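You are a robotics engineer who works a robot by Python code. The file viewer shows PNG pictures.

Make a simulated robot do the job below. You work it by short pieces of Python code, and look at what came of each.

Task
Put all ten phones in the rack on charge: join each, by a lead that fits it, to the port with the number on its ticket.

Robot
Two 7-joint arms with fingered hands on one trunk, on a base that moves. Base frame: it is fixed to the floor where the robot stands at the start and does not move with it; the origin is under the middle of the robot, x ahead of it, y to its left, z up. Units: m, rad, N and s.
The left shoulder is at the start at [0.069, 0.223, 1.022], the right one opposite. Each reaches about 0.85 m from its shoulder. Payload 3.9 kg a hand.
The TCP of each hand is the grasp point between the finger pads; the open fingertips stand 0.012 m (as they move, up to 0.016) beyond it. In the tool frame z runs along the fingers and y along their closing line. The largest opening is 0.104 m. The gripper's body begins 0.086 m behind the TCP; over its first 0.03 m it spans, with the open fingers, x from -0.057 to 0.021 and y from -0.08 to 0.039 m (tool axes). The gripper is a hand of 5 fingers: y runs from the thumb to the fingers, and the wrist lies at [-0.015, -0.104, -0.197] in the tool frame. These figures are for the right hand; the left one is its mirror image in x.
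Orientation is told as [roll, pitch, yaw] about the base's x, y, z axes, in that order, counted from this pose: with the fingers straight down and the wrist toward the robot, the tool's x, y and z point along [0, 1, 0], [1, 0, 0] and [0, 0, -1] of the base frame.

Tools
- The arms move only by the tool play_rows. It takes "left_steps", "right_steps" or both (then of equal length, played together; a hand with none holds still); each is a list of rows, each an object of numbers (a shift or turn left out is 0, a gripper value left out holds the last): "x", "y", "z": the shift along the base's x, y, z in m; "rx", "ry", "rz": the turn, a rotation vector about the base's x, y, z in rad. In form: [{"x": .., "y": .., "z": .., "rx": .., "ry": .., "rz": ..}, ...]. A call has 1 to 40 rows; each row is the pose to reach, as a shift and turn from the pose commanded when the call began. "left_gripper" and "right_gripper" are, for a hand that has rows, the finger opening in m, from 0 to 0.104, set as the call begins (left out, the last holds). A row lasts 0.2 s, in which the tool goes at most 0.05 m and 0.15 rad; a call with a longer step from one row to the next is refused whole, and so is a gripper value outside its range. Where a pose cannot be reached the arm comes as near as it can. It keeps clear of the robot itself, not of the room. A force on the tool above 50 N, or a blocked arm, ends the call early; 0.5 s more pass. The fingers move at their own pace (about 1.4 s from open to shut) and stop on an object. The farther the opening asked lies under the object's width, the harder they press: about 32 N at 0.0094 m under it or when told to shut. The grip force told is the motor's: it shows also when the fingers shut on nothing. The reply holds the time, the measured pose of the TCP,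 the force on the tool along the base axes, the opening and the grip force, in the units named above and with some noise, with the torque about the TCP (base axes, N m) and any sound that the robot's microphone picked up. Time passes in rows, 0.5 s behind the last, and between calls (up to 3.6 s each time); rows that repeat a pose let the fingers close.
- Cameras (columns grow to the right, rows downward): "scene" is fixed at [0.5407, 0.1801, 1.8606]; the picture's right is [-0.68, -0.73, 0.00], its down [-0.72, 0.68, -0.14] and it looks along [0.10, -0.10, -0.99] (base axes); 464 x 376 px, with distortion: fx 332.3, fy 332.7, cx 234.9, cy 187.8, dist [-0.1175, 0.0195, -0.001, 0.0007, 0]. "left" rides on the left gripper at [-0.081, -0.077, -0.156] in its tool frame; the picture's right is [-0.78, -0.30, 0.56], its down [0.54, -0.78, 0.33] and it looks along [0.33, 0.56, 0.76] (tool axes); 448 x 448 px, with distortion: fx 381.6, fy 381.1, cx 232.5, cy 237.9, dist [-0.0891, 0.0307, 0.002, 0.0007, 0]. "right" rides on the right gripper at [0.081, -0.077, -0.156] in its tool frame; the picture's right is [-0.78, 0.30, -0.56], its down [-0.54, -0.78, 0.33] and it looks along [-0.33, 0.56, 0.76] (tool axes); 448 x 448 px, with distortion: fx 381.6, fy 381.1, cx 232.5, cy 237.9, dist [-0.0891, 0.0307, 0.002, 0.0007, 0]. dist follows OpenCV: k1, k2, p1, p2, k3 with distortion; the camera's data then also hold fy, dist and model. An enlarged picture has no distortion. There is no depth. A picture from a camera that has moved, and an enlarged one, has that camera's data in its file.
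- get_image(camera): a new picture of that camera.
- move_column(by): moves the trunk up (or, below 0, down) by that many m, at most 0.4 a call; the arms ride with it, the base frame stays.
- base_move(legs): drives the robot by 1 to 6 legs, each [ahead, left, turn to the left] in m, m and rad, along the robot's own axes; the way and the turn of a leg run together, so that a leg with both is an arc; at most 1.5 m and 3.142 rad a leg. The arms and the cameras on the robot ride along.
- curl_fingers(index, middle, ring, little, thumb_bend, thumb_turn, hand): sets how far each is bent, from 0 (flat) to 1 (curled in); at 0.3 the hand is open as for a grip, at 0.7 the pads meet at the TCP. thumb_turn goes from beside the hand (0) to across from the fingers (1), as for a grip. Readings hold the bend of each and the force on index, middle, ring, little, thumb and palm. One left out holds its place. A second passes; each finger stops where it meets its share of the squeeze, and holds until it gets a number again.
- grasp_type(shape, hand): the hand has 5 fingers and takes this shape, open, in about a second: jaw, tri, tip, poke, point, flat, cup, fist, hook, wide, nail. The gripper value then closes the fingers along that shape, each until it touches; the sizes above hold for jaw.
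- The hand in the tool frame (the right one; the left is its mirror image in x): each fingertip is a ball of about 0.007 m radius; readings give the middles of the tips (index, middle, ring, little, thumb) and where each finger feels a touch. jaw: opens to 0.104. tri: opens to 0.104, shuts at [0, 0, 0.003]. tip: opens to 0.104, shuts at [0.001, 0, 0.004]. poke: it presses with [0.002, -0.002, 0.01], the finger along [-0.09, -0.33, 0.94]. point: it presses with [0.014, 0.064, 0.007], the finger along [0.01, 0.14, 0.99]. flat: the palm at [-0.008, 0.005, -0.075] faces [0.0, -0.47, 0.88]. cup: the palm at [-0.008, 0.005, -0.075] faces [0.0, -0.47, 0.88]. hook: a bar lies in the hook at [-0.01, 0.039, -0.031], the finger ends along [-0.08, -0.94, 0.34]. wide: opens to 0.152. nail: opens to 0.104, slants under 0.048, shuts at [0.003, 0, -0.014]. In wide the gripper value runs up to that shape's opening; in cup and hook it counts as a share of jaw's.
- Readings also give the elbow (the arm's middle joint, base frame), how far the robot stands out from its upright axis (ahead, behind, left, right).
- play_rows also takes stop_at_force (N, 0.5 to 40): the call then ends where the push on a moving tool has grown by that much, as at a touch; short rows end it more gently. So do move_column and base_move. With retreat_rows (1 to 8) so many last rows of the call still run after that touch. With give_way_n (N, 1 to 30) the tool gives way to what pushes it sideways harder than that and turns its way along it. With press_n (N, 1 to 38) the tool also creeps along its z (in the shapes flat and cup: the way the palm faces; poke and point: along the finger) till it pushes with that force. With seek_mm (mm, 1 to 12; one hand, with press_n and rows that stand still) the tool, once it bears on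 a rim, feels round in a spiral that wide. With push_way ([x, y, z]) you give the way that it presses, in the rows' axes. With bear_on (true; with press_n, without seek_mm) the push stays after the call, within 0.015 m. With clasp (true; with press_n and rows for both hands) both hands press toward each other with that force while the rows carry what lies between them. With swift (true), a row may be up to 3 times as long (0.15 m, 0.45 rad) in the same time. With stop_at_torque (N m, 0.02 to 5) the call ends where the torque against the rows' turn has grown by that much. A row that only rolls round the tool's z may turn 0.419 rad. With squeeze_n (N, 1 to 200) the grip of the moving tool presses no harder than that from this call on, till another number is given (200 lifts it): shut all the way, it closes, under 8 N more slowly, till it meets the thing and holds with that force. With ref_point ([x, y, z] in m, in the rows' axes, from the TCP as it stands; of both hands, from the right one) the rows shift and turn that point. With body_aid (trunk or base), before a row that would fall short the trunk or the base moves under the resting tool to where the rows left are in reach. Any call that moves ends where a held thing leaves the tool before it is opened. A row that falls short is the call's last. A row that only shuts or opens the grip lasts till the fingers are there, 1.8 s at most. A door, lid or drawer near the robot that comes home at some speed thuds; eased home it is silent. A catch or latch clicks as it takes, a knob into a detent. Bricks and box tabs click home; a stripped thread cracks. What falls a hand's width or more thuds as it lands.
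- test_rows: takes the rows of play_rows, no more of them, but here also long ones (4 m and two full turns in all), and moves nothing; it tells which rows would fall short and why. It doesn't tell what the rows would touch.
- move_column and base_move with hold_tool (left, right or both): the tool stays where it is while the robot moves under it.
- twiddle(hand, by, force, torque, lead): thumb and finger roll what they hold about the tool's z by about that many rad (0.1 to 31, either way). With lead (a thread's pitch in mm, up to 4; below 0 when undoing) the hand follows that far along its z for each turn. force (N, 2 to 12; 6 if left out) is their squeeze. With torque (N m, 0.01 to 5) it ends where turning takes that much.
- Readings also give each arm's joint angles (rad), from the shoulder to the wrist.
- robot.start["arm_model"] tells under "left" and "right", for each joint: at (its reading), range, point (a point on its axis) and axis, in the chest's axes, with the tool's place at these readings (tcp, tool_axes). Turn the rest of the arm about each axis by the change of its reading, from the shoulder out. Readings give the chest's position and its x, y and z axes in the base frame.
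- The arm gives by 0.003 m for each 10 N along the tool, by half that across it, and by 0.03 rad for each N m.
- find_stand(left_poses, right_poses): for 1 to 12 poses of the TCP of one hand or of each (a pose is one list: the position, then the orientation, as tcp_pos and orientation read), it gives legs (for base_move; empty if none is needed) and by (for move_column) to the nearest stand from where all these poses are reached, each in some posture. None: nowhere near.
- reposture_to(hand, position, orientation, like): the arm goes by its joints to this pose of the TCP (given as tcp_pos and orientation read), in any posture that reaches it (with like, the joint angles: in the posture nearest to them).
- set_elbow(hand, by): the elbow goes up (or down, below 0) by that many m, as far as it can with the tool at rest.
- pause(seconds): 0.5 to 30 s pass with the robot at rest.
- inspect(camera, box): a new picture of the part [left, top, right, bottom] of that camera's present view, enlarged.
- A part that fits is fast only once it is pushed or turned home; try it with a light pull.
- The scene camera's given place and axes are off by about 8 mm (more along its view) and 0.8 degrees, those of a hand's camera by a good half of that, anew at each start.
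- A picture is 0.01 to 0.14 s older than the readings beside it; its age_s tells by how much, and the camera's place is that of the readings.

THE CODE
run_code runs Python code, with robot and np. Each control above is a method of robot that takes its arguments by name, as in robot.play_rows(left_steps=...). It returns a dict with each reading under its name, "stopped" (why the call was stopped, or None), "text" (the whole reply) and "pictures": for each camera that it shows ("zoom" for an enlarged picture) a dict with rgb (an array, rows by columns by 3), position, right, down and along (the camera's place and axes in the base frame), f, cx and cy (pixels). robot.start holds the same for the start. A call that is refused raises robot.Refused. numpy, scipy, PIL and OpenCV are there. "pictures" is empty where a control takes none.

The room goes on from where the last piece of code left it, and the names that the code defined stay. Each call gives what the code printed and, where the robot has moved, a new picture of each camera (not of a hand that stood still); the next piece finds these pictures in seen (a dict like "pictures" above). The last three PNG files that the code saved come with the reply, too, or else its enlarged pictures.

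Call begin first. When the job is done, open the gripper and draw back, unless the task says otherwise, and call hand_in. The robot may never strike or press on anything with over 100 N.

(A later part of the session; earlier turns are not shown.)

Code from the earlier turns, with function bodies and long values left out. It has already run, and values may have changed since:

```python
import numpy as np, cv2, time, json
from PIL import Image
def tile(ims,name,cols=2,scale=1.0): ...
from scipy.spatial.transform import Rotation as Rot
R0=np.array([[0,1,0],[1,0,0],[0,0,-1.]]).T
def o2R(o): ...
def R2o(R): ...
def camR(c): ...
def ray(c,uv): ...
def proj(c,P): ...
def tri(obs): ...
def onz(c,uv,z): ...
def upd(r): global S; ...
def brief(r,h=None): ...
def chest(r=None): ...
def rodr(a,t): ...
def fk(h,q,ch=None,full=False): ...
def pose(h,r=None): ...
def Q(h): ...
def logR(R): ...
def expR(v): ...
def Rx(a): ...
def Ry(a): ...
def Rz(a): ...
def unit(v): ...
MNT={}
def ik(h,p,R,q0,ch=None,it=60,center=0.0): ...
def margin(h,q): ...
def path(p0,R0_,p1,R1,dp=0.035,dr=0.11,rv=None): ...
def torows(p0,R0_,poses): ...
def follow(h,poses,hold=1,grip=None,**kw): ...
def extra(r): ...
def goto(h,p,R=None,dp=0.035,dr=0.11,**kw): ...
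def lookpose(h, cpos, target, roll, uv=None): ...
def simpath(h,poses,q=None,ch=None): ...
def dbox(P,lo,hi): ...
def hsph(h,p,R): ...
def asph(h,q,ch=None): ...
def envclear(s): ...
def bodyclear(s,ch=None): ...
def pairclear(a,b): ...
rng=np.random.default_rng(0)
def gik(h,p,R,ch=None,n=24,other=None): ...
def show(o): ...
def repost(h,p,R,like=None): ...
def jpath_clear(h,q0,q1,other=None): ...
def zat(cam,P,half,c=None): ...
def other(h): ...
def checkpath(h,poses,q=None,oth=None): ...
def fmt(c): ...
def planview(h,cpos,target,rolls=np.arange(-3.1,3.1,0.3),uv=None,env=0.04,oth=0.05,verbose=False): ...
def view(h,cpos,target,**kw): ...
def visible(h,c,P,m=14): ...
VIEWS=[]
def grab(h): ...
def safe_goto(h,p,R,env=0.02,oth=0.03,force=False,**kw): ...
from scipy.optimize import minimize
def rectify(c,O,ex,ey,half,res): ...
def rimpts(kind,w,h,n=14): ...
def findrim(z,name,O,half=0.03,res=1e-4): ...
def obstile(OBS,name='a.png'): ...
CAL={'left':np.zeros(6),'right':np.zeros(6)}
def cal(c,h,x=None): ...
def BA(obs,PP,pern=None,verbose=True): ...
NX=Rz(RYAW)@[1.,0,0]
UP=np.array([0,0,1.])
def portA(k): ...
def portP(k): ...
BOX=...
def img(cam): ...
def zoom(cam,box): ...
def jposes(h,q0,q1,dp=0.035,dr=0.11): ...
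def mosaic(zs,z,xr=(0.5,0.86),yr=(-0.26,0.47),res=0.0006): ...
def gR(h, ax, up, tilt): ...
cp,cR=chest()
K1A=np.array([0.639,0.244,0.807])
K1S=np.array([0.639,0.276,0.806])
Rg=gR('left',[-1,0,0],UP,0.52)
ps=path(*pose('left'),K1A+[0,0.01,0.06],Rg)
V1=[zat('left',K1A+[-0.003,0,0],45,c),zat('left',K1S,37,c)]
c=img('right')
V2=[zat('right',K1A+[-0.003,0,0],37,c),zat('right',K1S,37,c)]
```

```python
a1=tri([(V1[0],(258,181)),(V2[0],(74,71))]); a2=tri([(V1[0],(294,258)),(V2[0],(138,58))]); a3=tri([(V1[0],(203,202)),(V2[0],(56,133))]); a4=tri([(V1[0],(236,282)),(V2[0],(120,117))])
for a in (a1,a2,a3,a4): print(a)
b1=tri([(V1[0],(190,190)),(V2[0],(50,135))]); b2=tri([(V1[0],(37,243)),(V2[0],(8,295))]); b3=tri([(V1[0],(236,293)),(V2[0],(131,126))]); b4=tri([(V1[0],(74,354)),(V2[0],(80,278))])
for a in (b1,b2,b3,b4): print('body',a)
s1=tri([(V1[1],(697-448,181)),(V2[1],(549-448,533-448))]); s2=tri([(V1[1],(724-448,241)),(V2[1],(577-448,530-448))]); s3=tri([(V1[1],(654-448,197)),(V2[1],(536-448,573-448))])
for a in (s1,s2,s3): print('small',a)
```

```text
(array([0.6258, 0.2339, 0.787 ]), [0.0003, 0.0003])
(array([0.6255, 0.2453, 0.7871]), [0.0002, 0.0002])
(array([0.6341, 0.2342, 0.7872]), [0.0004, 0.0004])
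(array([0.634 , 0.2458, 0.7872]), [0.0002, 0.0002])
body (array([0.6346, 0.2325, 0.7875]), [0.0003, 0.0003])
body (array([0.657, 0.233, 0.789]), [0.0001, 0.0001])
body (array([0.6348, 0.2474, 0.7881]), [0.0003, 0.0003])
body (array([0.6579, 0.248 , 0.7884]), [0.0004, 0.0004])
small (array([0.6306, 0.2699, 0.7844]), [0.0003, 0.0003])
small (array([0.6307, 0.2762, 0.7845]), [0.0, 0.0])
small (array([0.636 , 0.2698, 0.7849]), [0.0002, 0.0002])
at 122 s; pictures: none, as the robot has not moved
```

```python
TZ=0.7805
BOX['table']=([0.51,-0.25,0.70],[1.0,0.46,TZ]); BOX['rack']=([0.817,-0.23,TZ],[1.0,0.40,0.877])
# body L,W,T ; metal l,w,t  (origin: middle of the body's front face, x to the tip)
DIM={'A':[0.024,0.016,0.008,0.009,0.012,0.0045],'M':[0.020,0.011,0.006,0.0055,0.00685,0.0018],'C':[0.022,0.012,0.0065,0.0066,0.0083,0.0025],'B':[0.022,0.008,0.008,0.009,0.0035,0.0035]}
def boxedges(lo,hi,cam,skipback=False,shrink=0.0,sil_only=False):
    out=[]; lo=np.array(lo);hi=np.array(hi)
    for ax in range(3):
        a,b=[i for i in range(3) if i!=ax]
        for sa in (0,1):
            for sb in (0,1):
                va=(cam[a]>hi[a]) if sa else (cam[a]<lo[a]); vb=(cam[b]>hi[b]) if sb else (cam[b]<lo[b])
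                if not(va or vb): continue
                if skipback and a==0 and sa==0 and not vb: continue
                p=np.zeros(3); p[a]=(hi[a]-shrink) if sa else lo[a]+shrink; p[b]=(hi[b]-shrink) if sb else lo[b]+shrink
                q=p.copy(); p[ax]=lo[ax]; q[ax]=hi[ax]
                out.append((p,q,0.35 if (va and vb) else 1.0))
    return out
def hitbox(P,cam,lo,hi):
    d=cam-P; d=np.where(np.abs(d)<1e-9,1e-9,d); t0=(lo-P)/d; t1=(hi-P)/d
    tn=np.minimum(t0,t1).max(1); tf=np.maximum(t0,t1).min(1); return (tf>tn)&(tf>1e-4)
def plugpts(ty,cam,dim=None,step=0.0006):
    L,W,T,l,w,t=DIM[ty] if dim is None else dim
    blo,bhi=np.array([-L,-W/2,-T/2]),np.array([0,W/2,T/2]); mlo,mhi=np.array([0,-w/2,-t/2]),np.array([l,w/2,t/2])
    if ty=='B':
        e=unit(np.cross([1.,0,0],cam)); f=np.cross(e,[1.,0,0]); X=np.array([1.,0,0]); E=[]
        for x0,x1,rr,pt in ((-L,0,W/2,0),(0,l,w/2,1)):
            for s in (-1,1): E.append((X*x0+s*rr*e,X*x1+s*rr*e,1.0,pt))
        sgn=-1 if cam[0]>0 else 1
        for x,rr,pt,sg in ((l,w/2,1,sgn),(0,W/2,0,sgn),(-L,W/2,0,-sgn)):
            A=np.linspace(-1.2,1.2,3 if pt else 5)
            for a0,a1 in zip(A[:-1],A[1:]): E.append((X*x+rr*(np.sin(a0)*e+sg*np.cos(a0)*f),X*x+rr*(np.sin(a1)*e+sg*np.cos(a1)*f),1.0,pt))
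    else:
        E=[e+(0,) for e in boxedges(blo,bhi,cam,shrink=0.0003)]+[e+(1,) for e in boxedges(mlo,mhi,cam,True,shrink=0.0001)]
    P=[];D=[];Wt=[];PT_=[]
    for p,q,wt,pt in E:
        n=max(2,int(np.linalg.norm(q-p)/step)); ts=np.linspace(0.12,0.88,n)[:,None]; pts=p+(q-p)*ts
        if ty=='B': ok=np.ones(n,bool) if not pt else ~hitbox(pts,cam,blo*0.8-2e-4,bhi*0.8-2e-4)
        else: ok=~(hitbox(pts,cam,blo+3e-4,bhi-3e-4) if pt else hitbox(pts,cam,mlo+2e-4,mhi-2e-4))
        P.append(pts[ok]);D.append(np.tile(unit(q-p),(ok.sum(),1)));Wt.append(np.full(ok.sum(),wt*(2.0 if pt else 1)));PT_.append(np.full(ok.sum(),pt))
    return np.vstack(P),np.vstack(D),np.concatenate(Wt),np.concatenate(PT_)
def grads(z,s):
    key='_g%s'%s
    if key not in z:
        g=np.sqrt(z['rgb'].astype(np.float32)/255+0.01)*255
        g=cv2.GaussianBlur(g,(0,0),s); gx=cv2.Sobel(g,cv2.CV_32F,1,0)/8*s; gy=cv2.Sobel(g,cv2.CV_32F,0,1)/8*s
        r=z['rgb'].astype(int); green=((r[...,1]-r[...,2]>38)&(r[...,1]>r[...,0])).astype(np.uint8)
        m=1-cv2.dilate(green,np.ones((5,5))).astype(np.float32)
        z[key]=(np.dstack([(gx*gx).mean(2),(gx*gy).mean(2),(gy*gy).mean(2)])*m[...,None]).astype(np.float32)
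    return z[key]
def pproj(z,P):
    if '_R' not in z or z.get('_Rk') is not z['along']: z['_R']=camR(z); z['_Rk']=z['along']
    q=(P-z['position'])@z['_R']; return q[:,:2]/q[:,2:]*z['f']+[z['cx'],z['cy']]
def edgescore(z,pts,p,R,s,cap=10):
    P,D,W=pts[:3]; Pw=P@R.T+p; uv=pproj(z,Pw); t=pproj(z,Pw+D@R.T*1e-4)-uv; t/=np.linalg.norm(t,axis=1)[:,None]+1e-9
    G=cv2.remap(grads(z,s),uv[:,0].astype(np.float32)[None],uv[:,1].astype(np.float32)[None],cv2.INTER_LINEAR)[0]
    nn=G[:,0]*t[:,1]**2-2*G[:,1]*t[:,0]*t[:,1]+G[:,2]*t[:,0]**2; tt=G[:,0]+G[:,2]-nn
    v=np.sqrt(np.maximum(nn,0))-0.7*np.sqrt(np.maximum(tt,0))
    return float((W*np.tanh(np.maximum(v,0)/cap)).sum()/W.sum())
def fitplug(zs,ty,p,R,sig,nrand=600,scales=(6,3,1.5),prior=0.003):
    # sig: search widths of (x,y,z,rx,ry,rz) in the plug's own axes; 0 = fixed
    sig=np.array(sig,float); fr=np.nonzero(sig)[0]
    def PR(x):
        d=np.zeros(6); d[fr]=x*sig[fr]; return p+R@d[:3],R@expR(d[3:])
    def mk(x):
        pp,RR=PR(x); return [plugpts(ty,RR.T@(z['position']-pp)) for z in zs]
    def f(x,s,pts):
        pp,RR=PR(x); return -np.mean([edgescore(z,pt,pp,RR,s) for z,pt in zip(zs,pts)])+prior*(x@x)
    X=np.r_[np.zeros((1,len(fr))),rng.uniform(-1,1,(nrand,len(fr)))]; pts=mk(X[0])
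    sc=np.array([f(x,scales[0],pts) for x in X]); c=list(X[np.argsort(sc)[:6]])
    for i,s in enumerate(scales):
        o=[]
        for x in c:
            pts=mk(x); m=minimize(f,x,args=(s,pts),method='Nelder-Mead',options=dict(xatol=2e-3,fatol=1e-4,maxfev=500,initial_simplex=np.r_[[x],x+np.eye(len(fr))*0.03*s]))
            o.append((m.fun,m.x))
        o.sort(key=lambda a:a[0]); c=[a[1] for a in o[:max(1,3-i)]]
    pp,RR=PR(c[0]); return pp,RR,-o[0][0]
def overlay(z,ty,p,R,col=(255,0,255)):
    im=z['rgb'].copy(); P=plugpts(ty,R.T@(z['position']-p))[0]
    for u in pproj(z,P@R.T+p): cv2.circle(im,(int(round(u[0]*8)),int(round(u[1]*8))),7,col,-1,cv2.LINE_AA,3)
    return im
ims=[]
for ty,zs,p in (('A',[V1[0],V2[0]],[0.6345,0.240,0.7845]),('M',[V1[1],V2[1]],[0.636,0.273,0.7835])):
    p,R,sc=fitplug(zs,ty,np.array(p),Rz(np.pi),[.002,.002,.002,.05,.05,.08]); print(ty,p,Rot.from_matrix(R).as_euler('xyz'),sc)
    ims+=[overlay(z,ty,p,R) for z in zs]
tile(ims,'a.png')
```

```text
A [0.6342 0.2398 0.7848] [ 0.0005 -0.0059 -3.1263] 0.6004681055204829
M [0.6358 0.273  0.7838] [-0.0301  0.0148 -3.1359] 0.5992405849801344
at 122 s; pictures: a.png
```

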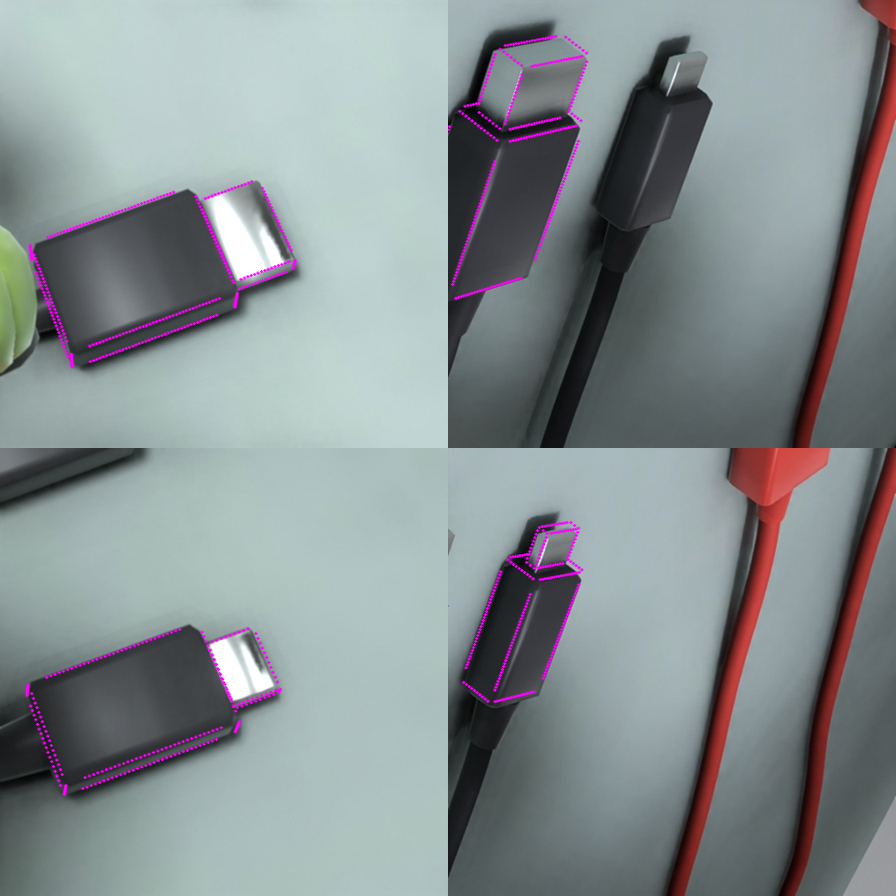

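```python
def fitdims(zs,ty,p,R):
    d0=np.array(DIM[ty]); n=len(zs)
    def f(x,s):
        d=d0+x[:6]*1e-3; RR=R@expR(x[6:9]*0.02)
        if ty=='B': d[2]=d[1]; d[5]=d[4]
        return -np.mean([edgescore(z,plugpts(ty,RR.T@(z['position']-p),d,step=0.0008),p+x[9+3*i:12+3*i]*1e-3,RR,s,cap=15) for i,z in enumerate(zs)])+0.01*(x[9:]**2).sum()+0.002*(x[:9]**2).sum()
    x=np.zeros(9+3*n)
    for s in (3,1.5): x=minimize(f,x,args=(s,),method='Powell',options=dict(xtol=1e-2,ftol=1e-4,maxfev=1500,direc=np.eye(len(x))*0.2)).x
    return d0+x[:6]*1e-3,x
print(fitdims([V1[1],V2[1]],'M',np.array([0.6358,0.273,0.7838]),Rz(-3.136))[0]*1e3)
print(fitdims([V1[0],V2[0]],'A',np.array([0.6342,0.2398,0.7848]),Rz(-3.126))[0]*1e3)
GP=np.array([0,-0.0008,0.0035])
def row(d=(0,0,0),r=(0,0,0)): return dict(x=float(d[0]),y=float(d[1]),z=float(d[2]),rx=float(r[0]),ry=float(r[1]),rz=float(r[2]))
def play(h,rows,grip=None,**kw):
    a={h+'_steps':rows}
    if grip is not None: a[h+'_gripper']=grip
    r=upd(robot.play_rows(**a,**kw))
    if r['stopped']: print('stopped:',r['stopped'])
    return r
def settle(h,p,R,n=2,tol=0.0003):
    for i in range(n):
        p0,R0_=pose(h)
        if np.linalg.norm(p-p0)<tol and np.linalg.norm(logR(R@R0_.T))<0.004: break
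        follow(h,path(p0,R0_,p,R),hold=2)
h='left'; pk,Rk=np.array([0.6342,0.2398,0.7848]),Rz(-3.126)
Rg=gR(h,Rk[:,0],UP,0.55); g=pk-0.0135*Rk[:,0]; g[2]=TZ+0.007
pg=g-Rg@GP
safe_goto(h,pg+[0,0,0.02],Rg,env=-0.01,oth=0.02,grip=0.022,hold=3); settle(h,pg+[0,0,0.02],Rg); brief(S,h); print(S['left_fingertips'])
c=img('left'); z1=zat('left',pk,45,c); p2,R2,sc=fitplug([z1],'A',pk,Rk,[.003,.003,0,0,0,.1]); print(p2-pk,sc)
z2=zat('right',pk+[0.012,0,0.008],60)
tile([overlay(z1,'A',p2,R2),z2],'a.png')
```

```text
[20.0005 11.1257  6.6969  5.0099  6.3952  2.2064]
[24.2247 15.6775  7.977   8.5669 12.0006  4.767 ]
left p [0.6485 0.2394 0.8129] o [-0.552  0.006 -1.55 ] F [0.2, 0.6, -0.6] T [-0.03, 0.01, 0.0] gap 0.0229 grip 0.1 ff [0.1, 0.0, 0.1, 0.0, 0.0, 0.0]
[[-0.0006, 0.018, 0.0041], [0.0093, -0.004, -0.0475], [0.0244, -0.007, -0.0547], [0.0365, -0.008, -0.0606], [-0.0002, -0.0192, 0.0036]]
[-0.0013  0.0007  0.    ] 0.44614598915001796
at 125 s; pictures: scene, left, a.png
```

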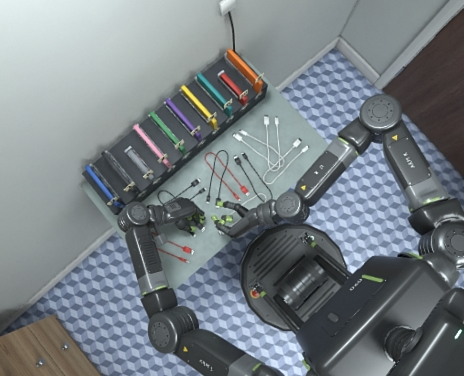

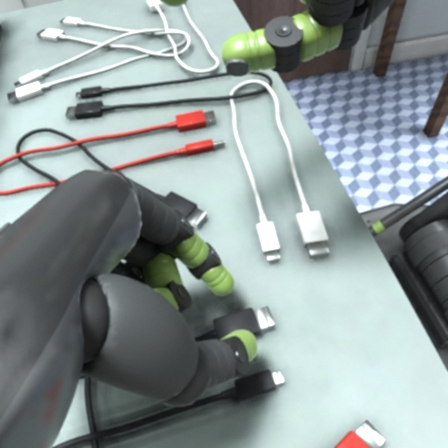

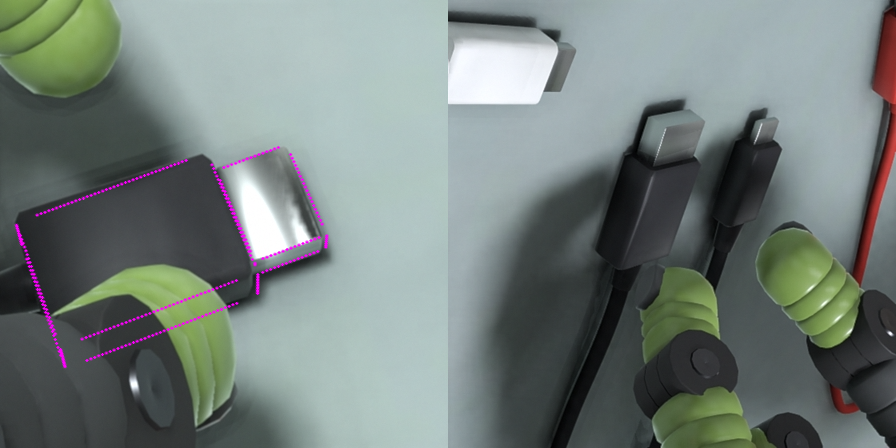

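```python
DIM['M']=[0.020,0.011,0.0067,0.005,0.0066,0.002]; DIM['A']=[0.0242,0.0158,0.008,0.0086,0.012,0.0046]
print(pg+[0,0,0.02]); print(S['text'])
for d in ([0,0,-0.001],[0,0,-0.001],[0,0,-0.001],[0.001,0,0],[0,0.001,0],[0,0,0],[0,0,0.0005],[0,0,0.0005]):
    a=pose(h)[0]; r=play(h,[row(d)]*3); print(np.array(d)*1e3,(pose(h)[0]-a)*1e3,pose(h)[0],r['left_orientation'],Q(h),r['chest position'])
def drawtips(z,h,im=None):
    im=z['rgb'].copy() if im is None else im; p,R=pose(h)
    for i in (0,4):
        P=p+R@np.array(S[h+'_fingertips'][i]); u=proj(z,P); rr=z['f']*0.007/((P-z['position'])@z['along'])
        cv2.circle(im,(int(u[0]),int(u[1])),int(rr),(255,0,0),1)
    return im
p,R=pose(h)
tile([drawtips(zat('left',p,70),h),drawtips(zat('right',p,60),h)],'a.png')
```

```text
[0.6495 0.2392 0.8105]
time_s: 124.8
left_tcp_pos: [0.6485, 0.2394, 0.8129]
left_orientation: [-0.552, 0.006, -1.55]
left_contact_force: [0.2, 0.6, -0.6]
left_mean force: [-0.03, -0.06, 0.08]
left_torque: [-0.03, 0.01, 0.0]
left_finger_gap: 0.0229
left_grip_force: 0.1
left_shape: tip
left_bend: [0.62, 0.93, 0.95, 0.96, 0.62, 1.0]
left_finger forces: [0.1, 0.0, 0.1, 0.0, 0.0, 0.0]
left_fingertips: [[-0.0006, 0.018, 0.0041], [0.0093, -0.004, -0.0475], [0.0244, -0.007, -0.0547], [0.0365, -0.008, -0.0606], [-0.0002, -0.0192, 0.0036]]
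left_joint angles: [1.018, 0.424, -1.075, 0.897, 1.817, -1.611, -1.023]
left_elbow: [0.481, 0.4401, 1.0298]
right_tcp_pos: [0.6267, 0.166, 0.9207]
right_orientation: [-1.182, 0.329, 2.004]
right_contact_force: [-1.2, 0.7, 0.0]
right_mean force: [-0.08, 0.27, 0.02]
right_torque: [-0.01, -0.04, 0.01]
right_finger_gap: 0.0267
right_grip_force: 0.1
right_shape: tip
right_bend: [0.59, 0.93, 0.95, 0.96, 0.6, 1.0]
right_finger forces: [0.0, 0.0, 0.0, 0.1, 0.1, 0.1]
right_fingertips: [[0.0, 0.0212, 0.0044], [-0.008, -0.0038, -0.0476], [-0.025, -0.0067, -0.0552], [-0.0361, -0.0082, -0.0623], [0.0, -0.0225, 0.0027]]
right_joint angles: [1.326, 0.508, -1.82, 2.1, 0.148, -0.688, -0.368]
right_elbow: [0.5037, -0.2658, 1.1059]
left joints allow a turn about the tool's z of: [0.349, -3.491]
trunk travel left (down, up): [-0.306, 0.085]
robot x, y, heading: [0.2029, 0.1008, -0.005]
stands out: [0.616, 0.363, 0.418, 0.433]
chest position: [0.1812, 0.1011, 1.1926]
chest axes: [[0.9996, -0.0017, -0.0294], [0.0017, 1.0, -0.0004], [0.0294, 0.0004, 0.9996]]
[ 0.  0. -1.] [-0.4 -0.8 -2.2] [0.6481 0.2386 0.8107] [-0.552, 0.006, -1.55] [ 1.014  0.426 -1.075  0.904  1.817 -1.607 -1.023] [0.1812, 0.1011, 1.1926]
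[ 0.  0. -1.] [ 1.  -0.4 -3.1] [0.6491 0.2382 0.8076] [-0.552, 0.007, -1.549] [ 1.012  0.421 -1.075  0.894  1.813 -1.606 -1.028] [0.1812, 0.1011, 1.1926]
[ 0.  0. -1.] [-1.2  0.   1.3] [0.6479 0.2382 0.8089] [-0.551, 0.009, -1.551] [ 1.011  0.424 -1.075  0.902  1.813 -1.604 -1.025] [0.1812, 0.1011, 1.1926]
[1. 0. 0.] [ 2.6 -0.8 -0.7] [0.6505 0.2374 0.8082] [-0.553, 0.006, -1.55] [ 1.014  0.417 -1.075  0.888  1.813 -1.606 -1.03 ] [0.1813, 0.101, 1.1926]
[0. 1. 0.] [-1.8  1.2  1.2] [0.6487 0.2386 0.8094] [-0.553, 0.008, -1.551] [ 1.012  0.421 -1.073  0.897  1.813 -1.606 -1.026] [0.1811, 0.1011, 1.1926]
[0. 0. 0.] [ 0.   0.1 -0.1] [0.6487 0.2387 0.8093] [-0.553, 0.008, -1.551] [ 1.012  0.421 -1.073  0.895  1.813 -1.606 -1.026] [0.1812, 0.1011, 1.1926]
[0.  0.  0.5] [0. 0. 0.] [0.6487 0.2387 0.8093] [-0.553, 0.008, -1.551] [ 1.014  0.421 -1.073  0.895  1.813 -1.606 -1.026] [0.1812, 0.1011, 1.1926]
[0.  0.  0.5] [ 1.8  0.2 -0.2] [0.6505 0.2389 0.8091] [-0.553, 0.008, -1.55] [ 1.016  0.419 -1.073  0.89   1.813 -1.609 -1.028] [0.1812, 0.1011, 1.1926]
at 130 s; pictures: scene, a.png
```

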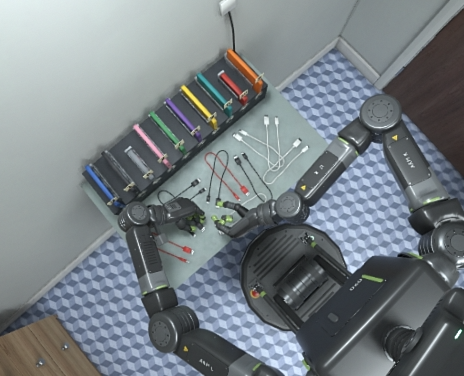

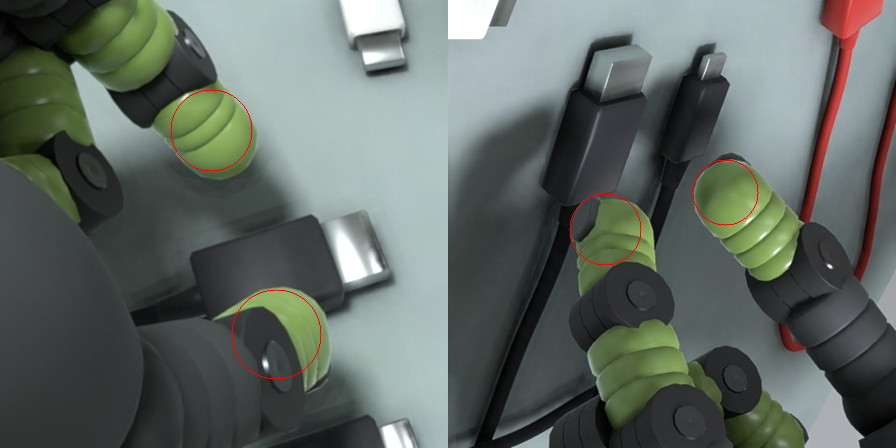

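```python
c=img('left'); u=proj(c,pk+[-0.004,0,0]); box=[int(u[0])-37,int(u[1])-37,int(u[0])+37,int(u[1])+37]
z0=zoom('left',box); Ptrk=pk+[-0.004,0,0.002]; u0=proj(z0,Ptrk); T0=z0['rgb'][int(u0[1])-70:int(u0[1])+70,int(u0[0])-50:int(u0[0])+70]
def track(z):
    m=cv2.matchTemplate(z['rgb'],T0,cv2.TM_CCOEFF_NORMED); _,sc,_,l=cv2.minMaxLoc(m); return np.array(l,float)
l0=track(z0); s=((Ptrk-z0['position'])@z0['along'])/z0['f']*1e3; cum=np.zeros(3); pa=pose(h)[0]
for d,n in (([0,0,0],3),([0.001,0,0],3),([0,0,0],6),([0.001,0,0],6),([-0.001,0,0],6),([-0.001,0,0],6),([0,0.001,0],6),([0,-0.001,0],6),([0,0,0.003],6),([0.003,0,0],6),([-0.003,0,0],10),([0.0003,0,0],6),([0.0003,0,0],6),([0.0003,0,0],6),([0.0003,0,0],6)):
    play(h,[row(d)]*n); z=zoom('left',box); cum+=d
    print('cmd',cum*1e3,'read',(pose(h)[0]-pa)*1e3,'img true',((track(z)-l0)*s).round(2),'pred read',((proj(z,Ptrk)-u0)*s).round(2),'pred cmd',((proj(z0,Ptrk-cum)-u0)*s).round(2))
Image.fromarray(np.zeros((8,8,3),np.uint8)).save('a.png')
```

```text
cmd [0. 0. 0.] read [ 0.  -0.2  0.1] img true [0.09 0.19] pred read [0.07 0.17] pred cmd [0. 0.]
cmd [1. 0. 0.] read [ 0.9 -0.6  0.1] img true [ 0.84 -0.46] pred read [2.6  0.82] pred cmd [ 0.95 -0.29]
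cmd [1. 0. 0.] read [ 0.9 -0.7  0.2] img true [ 0.84 -0.37] pred read [2.64 0.92] pred cmd [ 0.95 -0.29]
cmd [2. 0. 0.] read [ 0.9 -0.7  0.2] img true [ 0.84 -0.37] pred read [2.64 0.92] pred cmd [ 1.9  -0.57]
cmd [1. 0. 0.] read [ 0.9 -0.7  0.2] img true [ 0.84 -0.37] pred read [2.64 0.92] pred cmd [ 0.95 -0.29]
cmd [0. 0. 0.] read [ 0.9 -0.7  0.2] img true [ 0.84 -0.37] pred read [2.64 0.92] pred cmd [0. 0.]
cmd [0. 1. 0.] read [-0.2  3.   1.2] img true [-0.37 -1.67] pred read [ 0.24 -1.02] pred cmd [-0.32 -0.9 ]
cmd [0. 0. 0.] read [-0.3  0.4  1.2] img true [ 0.93 -0.65] pred read [ 1.83 -0.39] pred cmd [0. 0.]
cmd [0. 0. 3.] read [-0.2  1.6  3.7] img true [0.37 0.28] pred read [0.85 1.8 ] pred cmd [-0.02  1.15]
cmd [3. 0. 3.] read [ 3.1 -0.3  4. ] img true [2.98 0.46] pred read [3.08 0.94] pred cmd [2.79 0.3 ]
cmd [0. 0. 3.] read [-0.6 -0.5  3.2] img true [-0.09  1.58] pred read [0.47 3.58] pred cmd [-0.02  1.15]
cmd [0.3 0.  3. ] read [-1.  -0.1  3.8] img true [0.19 1.39] pred read [-0.68  2.37] pred cmd [0.26 1.07]
cmd [0.6 0.  3. ] read [-1.   0.   3.8] img true [0.28 1.49] pred read [-0.65  2.4 ] pred cmd [0.54 0.98]
cmd [0.9 0.  3. ] read [ 1.2 -0.2  3.1] img true [1.3  0.74] pred read [ 1.72 -0.01] pred cmd [0.83 0.9 ]
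cmd [1.2 0.  3. ] read [ 1.2 -0.2  3. ] img true [1.3  0.74] pred read [ 1.68 -0.09] pred cmd [1.11 0.81]
at 150 s; pictures: scene, a.png
```

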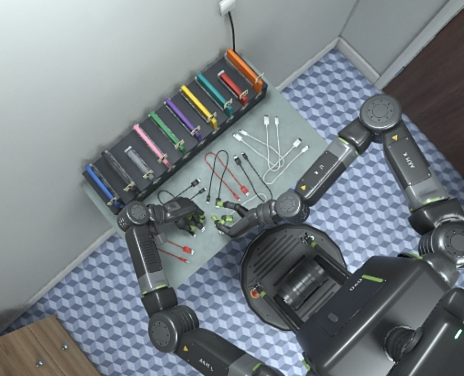

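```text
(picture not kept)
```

```python
for hh in ('left','right'):
    A=[];B=[]
    for v in VIEWS:
        if v['h']==hh:
            p,R=v['pose']; c=v['c']; A.append(R.T@(c['position']-p)); B.append(R.T@camR(c))
    A=np.array(A); Rm=Rot.from_matrix(B).mean(); print(hh,A.mean(0),A.std(0),Rm.as_matrix().T,(Rot.from_matrix(B)*Rm.inv()).as_rotvec().std(0))
    MNT[hh]=(A.mean(0),Rm.as_matrix())
F=np.diag([-1,1,1.])
pm=(MNT['right'][0]+F@MNT['left'][0])/2; pm=(pm+np.array([0.081,-0.077,-0.156]))/2
Rm=Rot.from_matrix([MNT['right'][1],F@MNT['left'][1]@F]).mean().as_matrix()
MNT={'right':(pm,Rm),'left':(F@pm,F@Rm@F)}; print(MNT)
def hpose(z,h):
    Rm=MNT[h][1]@expR(CAL[h][3:]); pm=MNT[h][0]+MNT[h][1]@CAL[h][:3]
    R=camR(z)@Rm.T; return z['position']-R@pm,R
def drawtips(z,h,im=None,own=True):
    im=z['rgb'].copy() if im is None else im; p,R=hpose(z,h) if own else pose(h)
    for i in (0,4):
        P=p+R@np.array(S[h+'_fingertips'][i]); u=proj(z,P); rr=z['f']*0.007/((P-z['position'])@z['along'])
        cv2.circle(im,(int(u[0]),int(u[1])),int(rr),(255,0,0),1)
    return im
tile([drawtips(zat(hh,pose(hh)[0],65),hh) for hh in ('left','right')],'a.png')
```

```text
left [-0.0804 -0.0779 -0.1549] [0.0014 0.0012 0.0012] [[-0.7763 -0.2954  0.5569]
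 [ 0.5347 -0.7764  0.3335]
 [ 0.3339  0.5567  0.7607]] [0.001  0.0009 0.0007]
right [ 0.0813 -0.0781 -0.1563] [0.001  0.0009 0.0005] [[-0.7757  0.2961 -0.5573]
 [-0.535  -0.7769  0.3319]
 [-0.3347  0.5556  0.7611]] [0.0015 0.0015 0.001 ]
{'right': (array([ 0.0809, -0.0775, -0.1558]), array([[-0.776 , -0.5349, -0.3343],
       [ 0.2957, -0.7767,  0.5562],
       [-0.5571,  0.3327,  0.7609]])), 'left': (array([-0.0809, -0.0775, -0.1558]), array([[-0.776 ,  0.5349,  0.3343],
       [-0.2957, -0.7767,  0.5562],
       [ 0.5571,  0.3327,  0.7609]]))}
at 150 s; pictures: a.png
```

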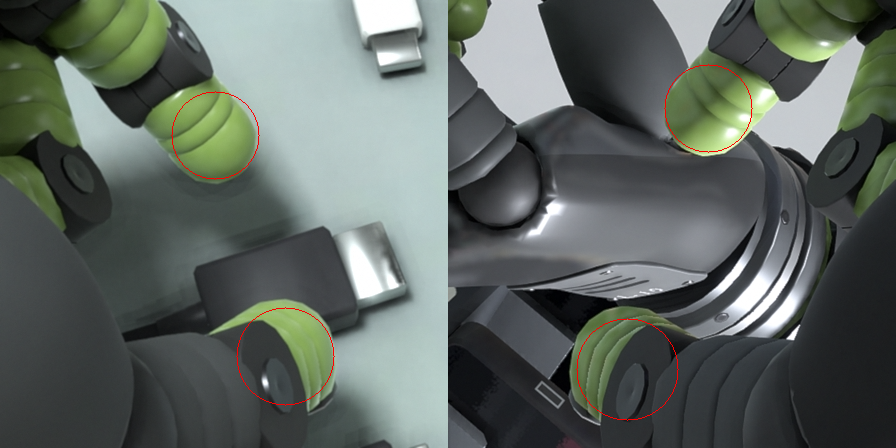

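```python
def rel(h,d,rv=(0,0,0),step=0.03,hold=2,**kw):
    d=np.array(d,float); rv=np.array(rv,float); n=int(max(1,np.ceil(np.linalg.norm(d)/step),np.ceil(np.linalg.norm(rv)/0.11)))
    return play(h,[row(d*k/n,rv*k/n) for k in range(1,n+1)]+[row(d,rv)]*hold,**kw)
z1=zat(h,pk,45); p2,R2,sc=fitplug([z1],'A',pk,Rk,[.004,.004,0,0,0,.1]); ph,Rh=hpose(z1,h)
g=p2-0.0135*R2[:,0]; d=g-(ph+Rh@GP); print(d,sc)
rel(h,[d[0],d[1],-0.012])
r=rel(h,[0,0,-0.016],step=0.002,hold=0,stop_at_force=2.0); brief(r,h); print(extra(r),r['left_fingertips'])
tile([drawtips(zat(h,pose(h)[0],55),h),zat('right',pose(h)[0],50)],'a.png')
```

```text
[-0.0022  0.0015 -0.0234] 0.42453261834572065
stopped: stopped in row 6 (left hand): the force on the tool changed by as much as was asked; the commanded pose now lies on the row's line, as far along as the tool got
left p [0.6497 0.2392 0.7927] o [-0.552  0.006 -1.552] F [0.4, 1.2, 0.9] T [0.02, 0.0, 0.0] gap 0.0232 grip 0.1 ff [0.1, 0.0, 0.0, 0.1, 0.8, 0.0]
STOPPED stopped in row 6 (left hand): the force on the tool changed by as much as was asked; the commanded pose now lies on the row's line, as far along as the tool got
['left_touch: [-, -, -, -, [0.0064, -0.0206, 0.0106]]', "stopped in row 6 (left hand): the force on the tool changed by as much as was asked; the commanded pose now lies on the row's line, as far along as the tool got"] [[-0.0006, 0.018, 0.0041], [0.0093, -0.004, -0.0475], [0.0244, -0.007, -0.0547], [0.0365, -0.008, -0.0606], [-0.0002, -0.0192, 0.0036]]
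at 152 s; pictures: scene, left, a.png
```

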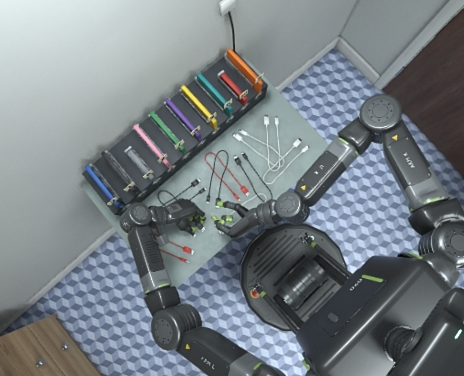

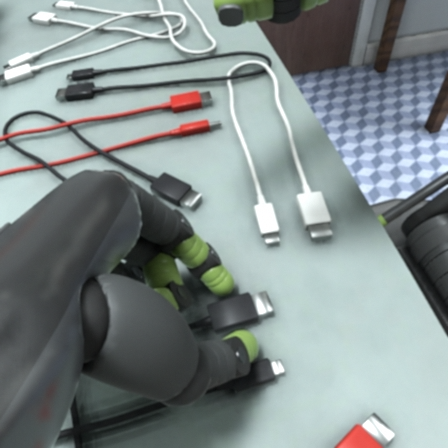

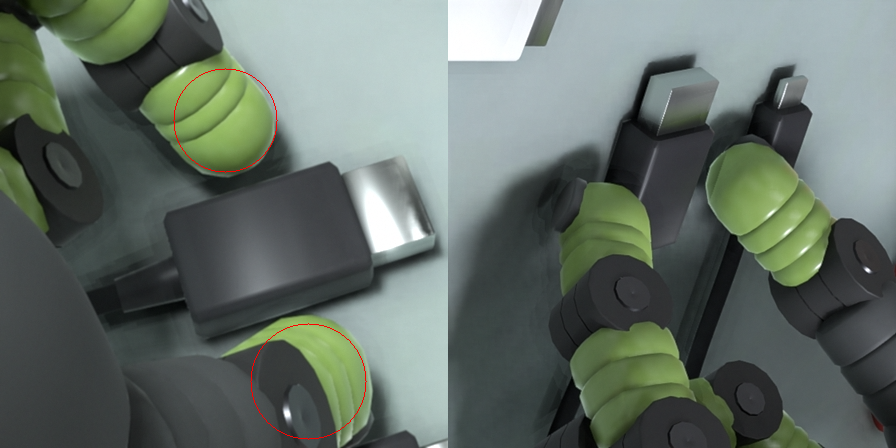

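```python
r=play(h,[row()]*6,grip=0.0,squeeze_n=6); brief(r,h); print(extra(r),r['left_fingertips'])
za=[zat(h,pose(h)[0],55),zat('right',pose(h)[0],50)]
r=rel(h,[0,0,0.008],step=0.004); brief(r,h); print(extra(r),r['left_fingertips'])
tile(za+[zat(h,pose(h)[0],55),zat('right',pose(h)[0],50)],'a.png')
```

```text
left p [0.6497 0.2394 0.7929] o [-0.552  0.006 -1.552] F [-0.8, 0.3, 1.7] T [-0.03, -0.01, -0.01] gap 0.0126 grip 2.9 ff [2.8, 0.0, 0.1, 0.1, 3.5, 0.0]
['left_mean force: [0.07, 0.51, 1.2]', 'left_touch: [[0.0006, 0.0085, 0.0053], -, -, -, [0.0009, -0.0072, 0.005]]', 'right_mean force: [0.11, 0.03, 0.01]'] [[0.0002, 0.0139, 0.004], [0.0087, -0.0042, -0.0549], [0.025, -0.0072, -0.0599], [0.0355, -0.0073, -0.0675], [0.0007, -0.013, 0.0028]]
stopped: stopped in row 4 (left hand): the held thing left the tool; the commanded pose is now the measured one
left p [0.6501 0.2403 0.8002] o [-0.551  0.007 -1.551] F [0.2, 0.4, 0.2] T [0.0, 0.03, 0.03] gap 0.0023 grip 0.0 ff [0.1, 0.0, 0.0, 0.0, 0.0, 0.0]
STOPPED stopped in row 4 (left hand): the held thing left the tool; the commanded pose is now the measured one
['left_mean force: [-0.04, -0.01, 0.09]', 'right_mean force: [0.09, 0.39, -0.03]', 'stopped in row 4 (left hand): the held thing left the tool; the commanded pose is now the measured one'] [[-0.0007, 0.0084, 0.0043], [0.0084, -0.0039, -0.0474], [0.0248, -0.0084, -0.0561], [0.0356, -0.0077, -0.0619], [-0.0003, -0.0066, 0.0027]]
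at 155 s; pictures: scene, left, a.png
```

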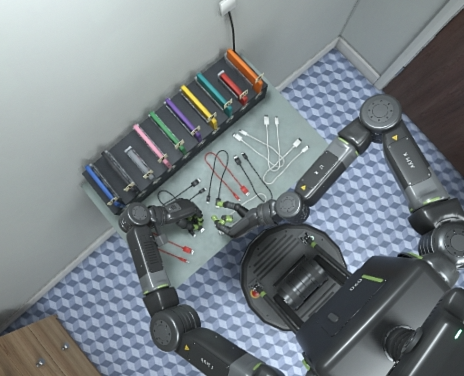

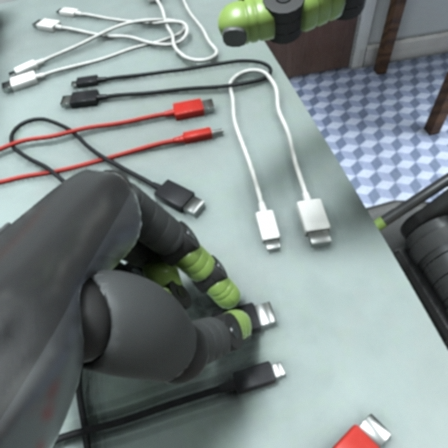

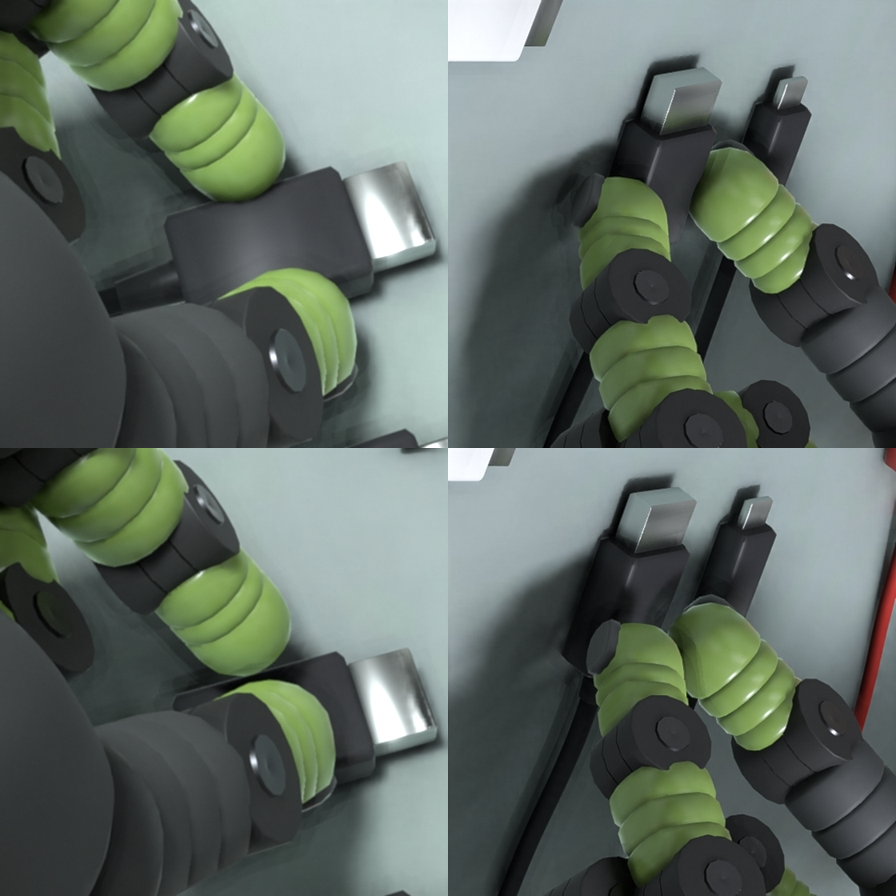

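```python
play(h,[row()]*3,grip=0.022)
r=rel(h,[0,0,-0.012],step=0.002,hold=0,stop_at_force=1.5); brief(r,h); print(r['left_fingertips'],extra(r)[0])
r=play(h,[row([0,0,0.001])]*6,grip=0.07); brief(r,h); print(r['left_fingertips'])
za=[zat('right',pose(h)[0],70)]
rel(h,[0,0,0.04])
upd(robot.grasp_type(shape='nail',hand=h)); r=play(h,[row()]*4,grip=0.026); print(r['left_fingertips'])
tile(za+[zat('right',pose(h)[0]-[0,0,0.02],70)],'a.png')
```

```text
stopped: stopped in row 6 (left hand): the force on the tool changed by as much as was asked; the commanded pose now lies on the row's line, as far along as the tool got
left p [0.6504 0.2414 0.7932] o [-0.551  0.007 -1.552] F [1.3, -0.3, 2.0] T [-0.01, 0.0, -0.03] gap 0.0208 grip 0.1 ff [0.1, 0.0, 0.0, 0.0, 0.9, 0.1]
STOPPED stopped in row 6 (left hand): the force on the tool changed by as much as was asked; the commanded pose now lies on the row's line, as far along as the tool got
[[-0.0014, 0.0174, 0.0039], [0.0077, -0.0047, -0.0475], [0.0252, -0.0071, -0.0555], [0.0356, -0.0077, -0.0619], [0.0, -0.0189, 0.0027]] left_touch: [-, -, -, -, [0.0053, -0.0211, 0.0105]]
left p [0.6503 0.2413 0.7949] o [-0.551  0.007 -1.552] F [0.4, 0.9, 0.1] T [-0.01, 0.01, -0.02] gap 0.0722 grip 0.1 ff [0.0, 0.0, 0.0, 0.1, 0.0, 0.0]
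[[-0.0013, 0.0409, 0.0046], [0.0077, -0.0047, -0.0475], [0.0252, -0.0071, -0.0555], [0.0356, -0.0077, -0.0619], [0.0001, -0.0434, 0.0029]]
[[-0.0018, 0.0202, -0.0141], [0.0077, -0.0047, -0.0475], [0.025, -0.0071, -0.056], [0.0356, -0.0077, -0.0619], [-0.0023, -0.0213, -0.0156]]
at 164 s; pictures: scene, left, a.png
```

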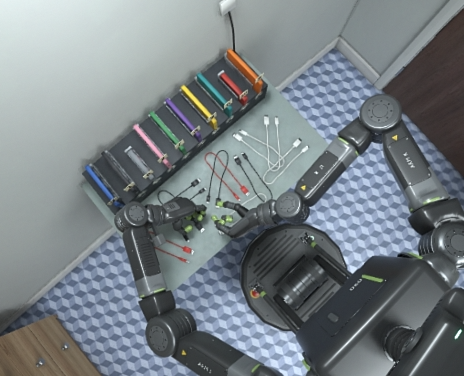

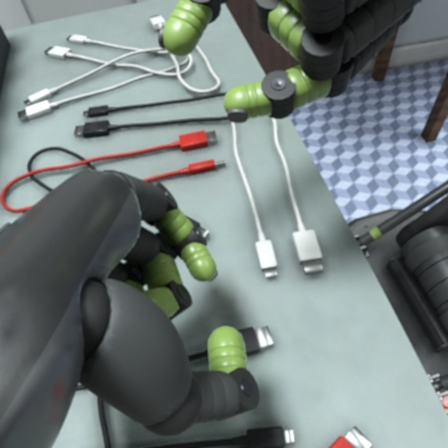

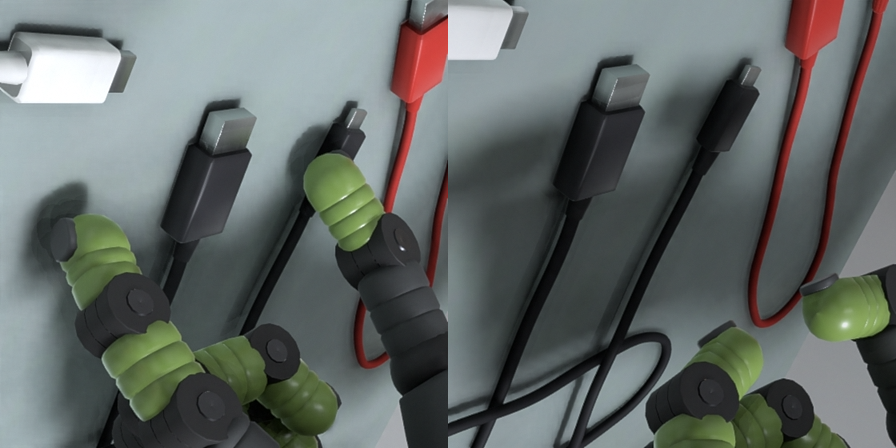

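```python
def tipmid(h):
    t=np.array(S[h+'_fingertips']); return (t[0]+t[4])/2
def GN(h): return np.array([0.002 if h=='right' else -0.002,-0.0006,-0.0147])
Rg=gR(h,R2[:,0],UP,0.5); g=p2-0.0135*R2[:,0]; g[2]=TZ+0.0085+0.014
safe_goto(h,g-Rg@GN(h),Rg,env=-0.02,oth=0.02,hold=3)
z1=zat(h,p2,50); p3,R3,sc=fitplug([z1],'A',p2,R2,[.004,.004,0,0,0,.1]); ph,Rh=hpose(z1,h)
g=p3-0.0135*R3[:,0]; d=g-(ph+Rh@GN(h)); print(d,sc)
rel(h,[d[0],d[1],-0.008])
r=rel(h,[0,0,-0.014],step=0.002,hold=0,stop_at_force=2.0); brief(r,h); print(extra(r)[0],r['left_fingertips'])
za=[overlay(z1,'A',p3,R3),zat('right',pose(h)[0],50)]
r=play(h,[row()]*6,grip=0.0,squeeze_n=6,press_n=3,push_way=[0,0,-1]); brief(r,h); print(extra(r),r['left_fingertips'])
za+=[zat('right',pose(h)[0],50)]
r=rel(h,[0,0,0.008],step=0.004); brief(r,h); print(extra(r),r['left_fingertips'])
tile(za+[zat(h,pose(h)[0],55),zat('right',pose(h)[0],50)],'a.png',3)
```

```text
[-0.0014 -0.0004 -0.0156] 0.46012767262876053
stopped: stopped in row 5 (left hand): the force on the tool changed by as much as was asked; the commanded pose now lies on the row's line, as far along as the tool got
left p [0.6428 0.2429 0.7761] o [-0.503  0.001 -1.549] F [0.5, -0.2, 1.3] T [-0.02, 0.02, -0.01] gap 0.0261 grip 0.0 ff [0.0, 0.1, 0.0, 0.1, 0.1, 0.0]
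STOPPED stopped in row 5 (left hand): the force on the tool changed by as much as was asked; the commanded pose now lies on the row's line, as far along as the tool got
stopped in row 5 (left hand): the force on the tool changed by as much as was asked; the commanded pose now lies on the row's line, as far along as the tool got [[-0.0018, 0.0202, -0.0141], [0.0077, -0.0047, -0.0475], [0.025, -0.0071, -0.056], [0.0356, -0.0077, -0.0619], [-0.0023, -0.0213, -0.0156]]
left p [0.6426 0.2429 0.7761] o [-0.501  0.001 -1.548] F [0.7, -0.2, 3.1] T [0.0, 0.0, 0.02] gap 0.0109 grip 6.0 ff [6.1, 0.0, 0.0, 0.1, 6.9, 0.1]
['left_mean force: [-0.02, 0.57, 3.47]', 'left_touch: [[0.0001, 0.0067, -0.01], -, -, -, [-0.0004, -0.0086, -0.0115]]', 'right_mean force: [-0.06, 0.03, 0.0]'] [[-0.0026, 0.0116, -0.013], [0.0084, -0.0017, -0.0586], [0.0245, -0.0056, -0.0655], [0.0376, -0.0057, -0.0707], [-0.0025, -0.0155, -0.0149]]
left p [0.6441 0.2424 0.7842] o [-0.501  0.002 -1.549] F [0.1, 0.2, -0.8] T [-0.02, -0.03, 0.01] gap 0.0102 grip 5.7 ff [4.8, 0.0, 0.0, 0.1, 4.9, 0.0]
['left_mean force: [-0.38, -0.04, 0.05]', 'left_touch: [[0.0001, 0.0072, -0.0091], -, -, -, [-0.0016, -0.0092, -0.0108]]', 'right_mean force: [0.26, 0.51, -0.08]'] [[-0.0026, 0.0116, -0.013], [0.008, -0.0019, -0.0588], [0.0245, -0.0054, -0.0648], [0.0371, -0.0049, -0.0715], [-0.0025, -0.0155, -0.0149]]
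at 171 s; pictures: scene, left, a.png
```

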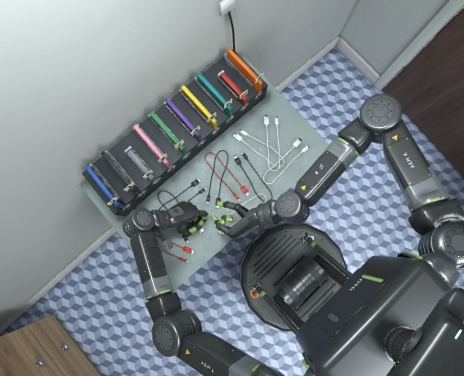

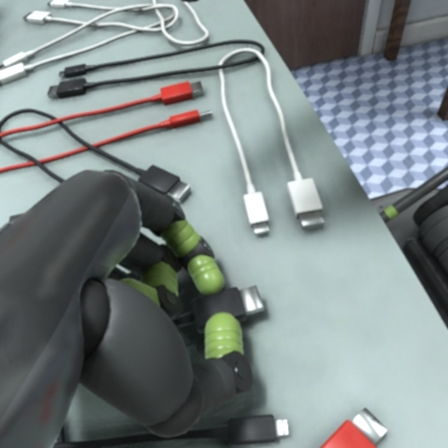

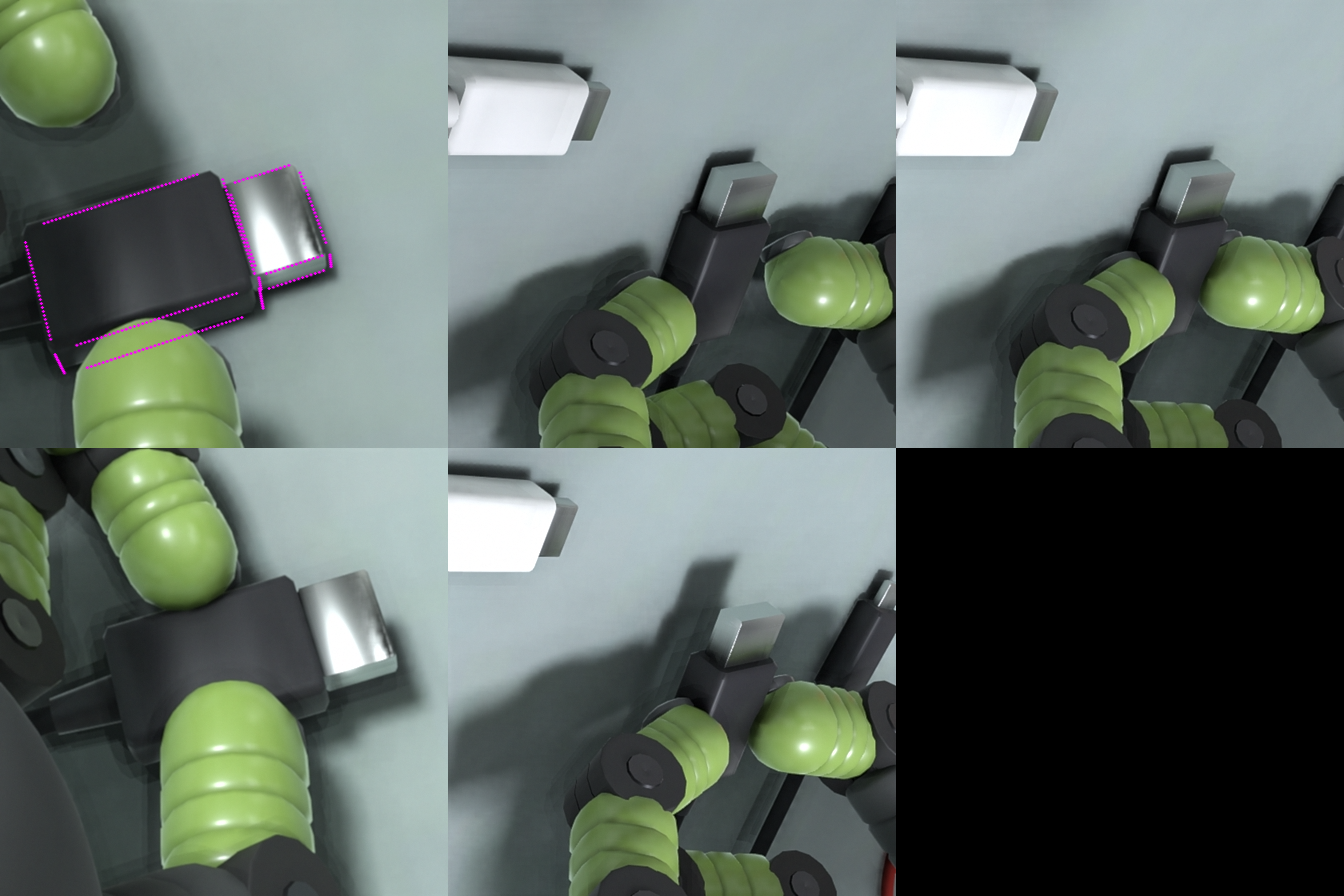

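```python
def inhand(h,ty,pt,Rt,sig=(.002,.002,.003,.12,.35,.1),two=True,half=45,nrand=1000):
    # pt,Rt: guess of the plug's pose in the tool frame
    ph,Rh=pose(h); ctr=ph+Rh@(pt-0.004*Rt[:,0])
    zs=[zat(h,ctr,half)]; ph,Rh=hpose(zs[0],h)
    if two: zs.append(zat(other(h),ctr,37))
    p,R,sc=fitplug(zs,ty,ph+Rh@pt,Rh@Rt,sig,nrand=nrand)
    return Rh.T@(p-ph),Rh.T@R,sc,[overlay(z,ty,p,R) for z in zs],(p,R)
def eul(R): return np.degrees(Rot.from_matrix(R).as_euler('xyz')).round(1)
Rt0=Rg.T@R3; pt0=GN(h)+Rt0@[0.0135,0,-0.004]
ims=[]
pt,Rt,sc,im,(p,R)=inhand(h,'A',pt0,Rt0); ims+=im; print(Rt0.T@(pt-GN(h))*1e3,eul(Rt0.T@Rt),sc)
for sq in (12,20):
    r=play(h,[row()]*6,grip=0.0,squeeze_n=sq); brief(r,h); print(extra(r)[1],r['left_fingertips'][0],r['left_fingertips'][4])
    pt,Rt,sc,im,(p,R)=inhand(h,'A',pt,Rt); ims+=im; print(Rt0.T@(pt-GN(h))*1e3,eul(Rt0.T@Rt),sc)
tile(ims[0::2]+ims[1::2],'a.png',3)
```

```text
[13.8409 -2.1636 -4.3603] [ 1.7 -0.1 -0.6] 0.40308726296211966
left p [0.6436 0.2427 0.784 ] o [-0.501  0.    -1.549] F [0.3, -0.4, 0.1] T [0.03, 0.05, 0.02] gap 0.0093 grip 12.1 ff [11.9, 0.0, 0.0, 0.0, 11.8, 0.1]
left_touch: [[0.001, 0.0059, -0.0081], -, -, -, [0.0006, -0.0101, -0.0092]] [-0.0026, 0.0116, -0.013] [-0.0015, -0.0152, -0.015]
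[13.7173 -2.3969 -5.2195] [ 1.2 -1.1  0.1] 0.36853249355728923
left p [0.6436 0.2426 0.784 ] o [-0.501  0.    -1.549] F [0.3, -0.3, 0.3] T [-0.02, 0.0, -0.02] gap 0.0085 grip 20.4 ff [17.5, 0.0, 0.0, 0.0, 18.0, 0.1]
left_touch: [[-0.0012, 0.0064, -0.0072], -, -, -, [-0.0019, -0.0099, -0.0088]] [-0.005, 0.0108, -0.0132] [-0.0036, -0.0141, -0.0154]
[14.6478 -2.6304 -4.178 ] [ 1.8 -3.7 -3.1] 0.40625929066009786
at 173 s; pictures: scene, a.png
```

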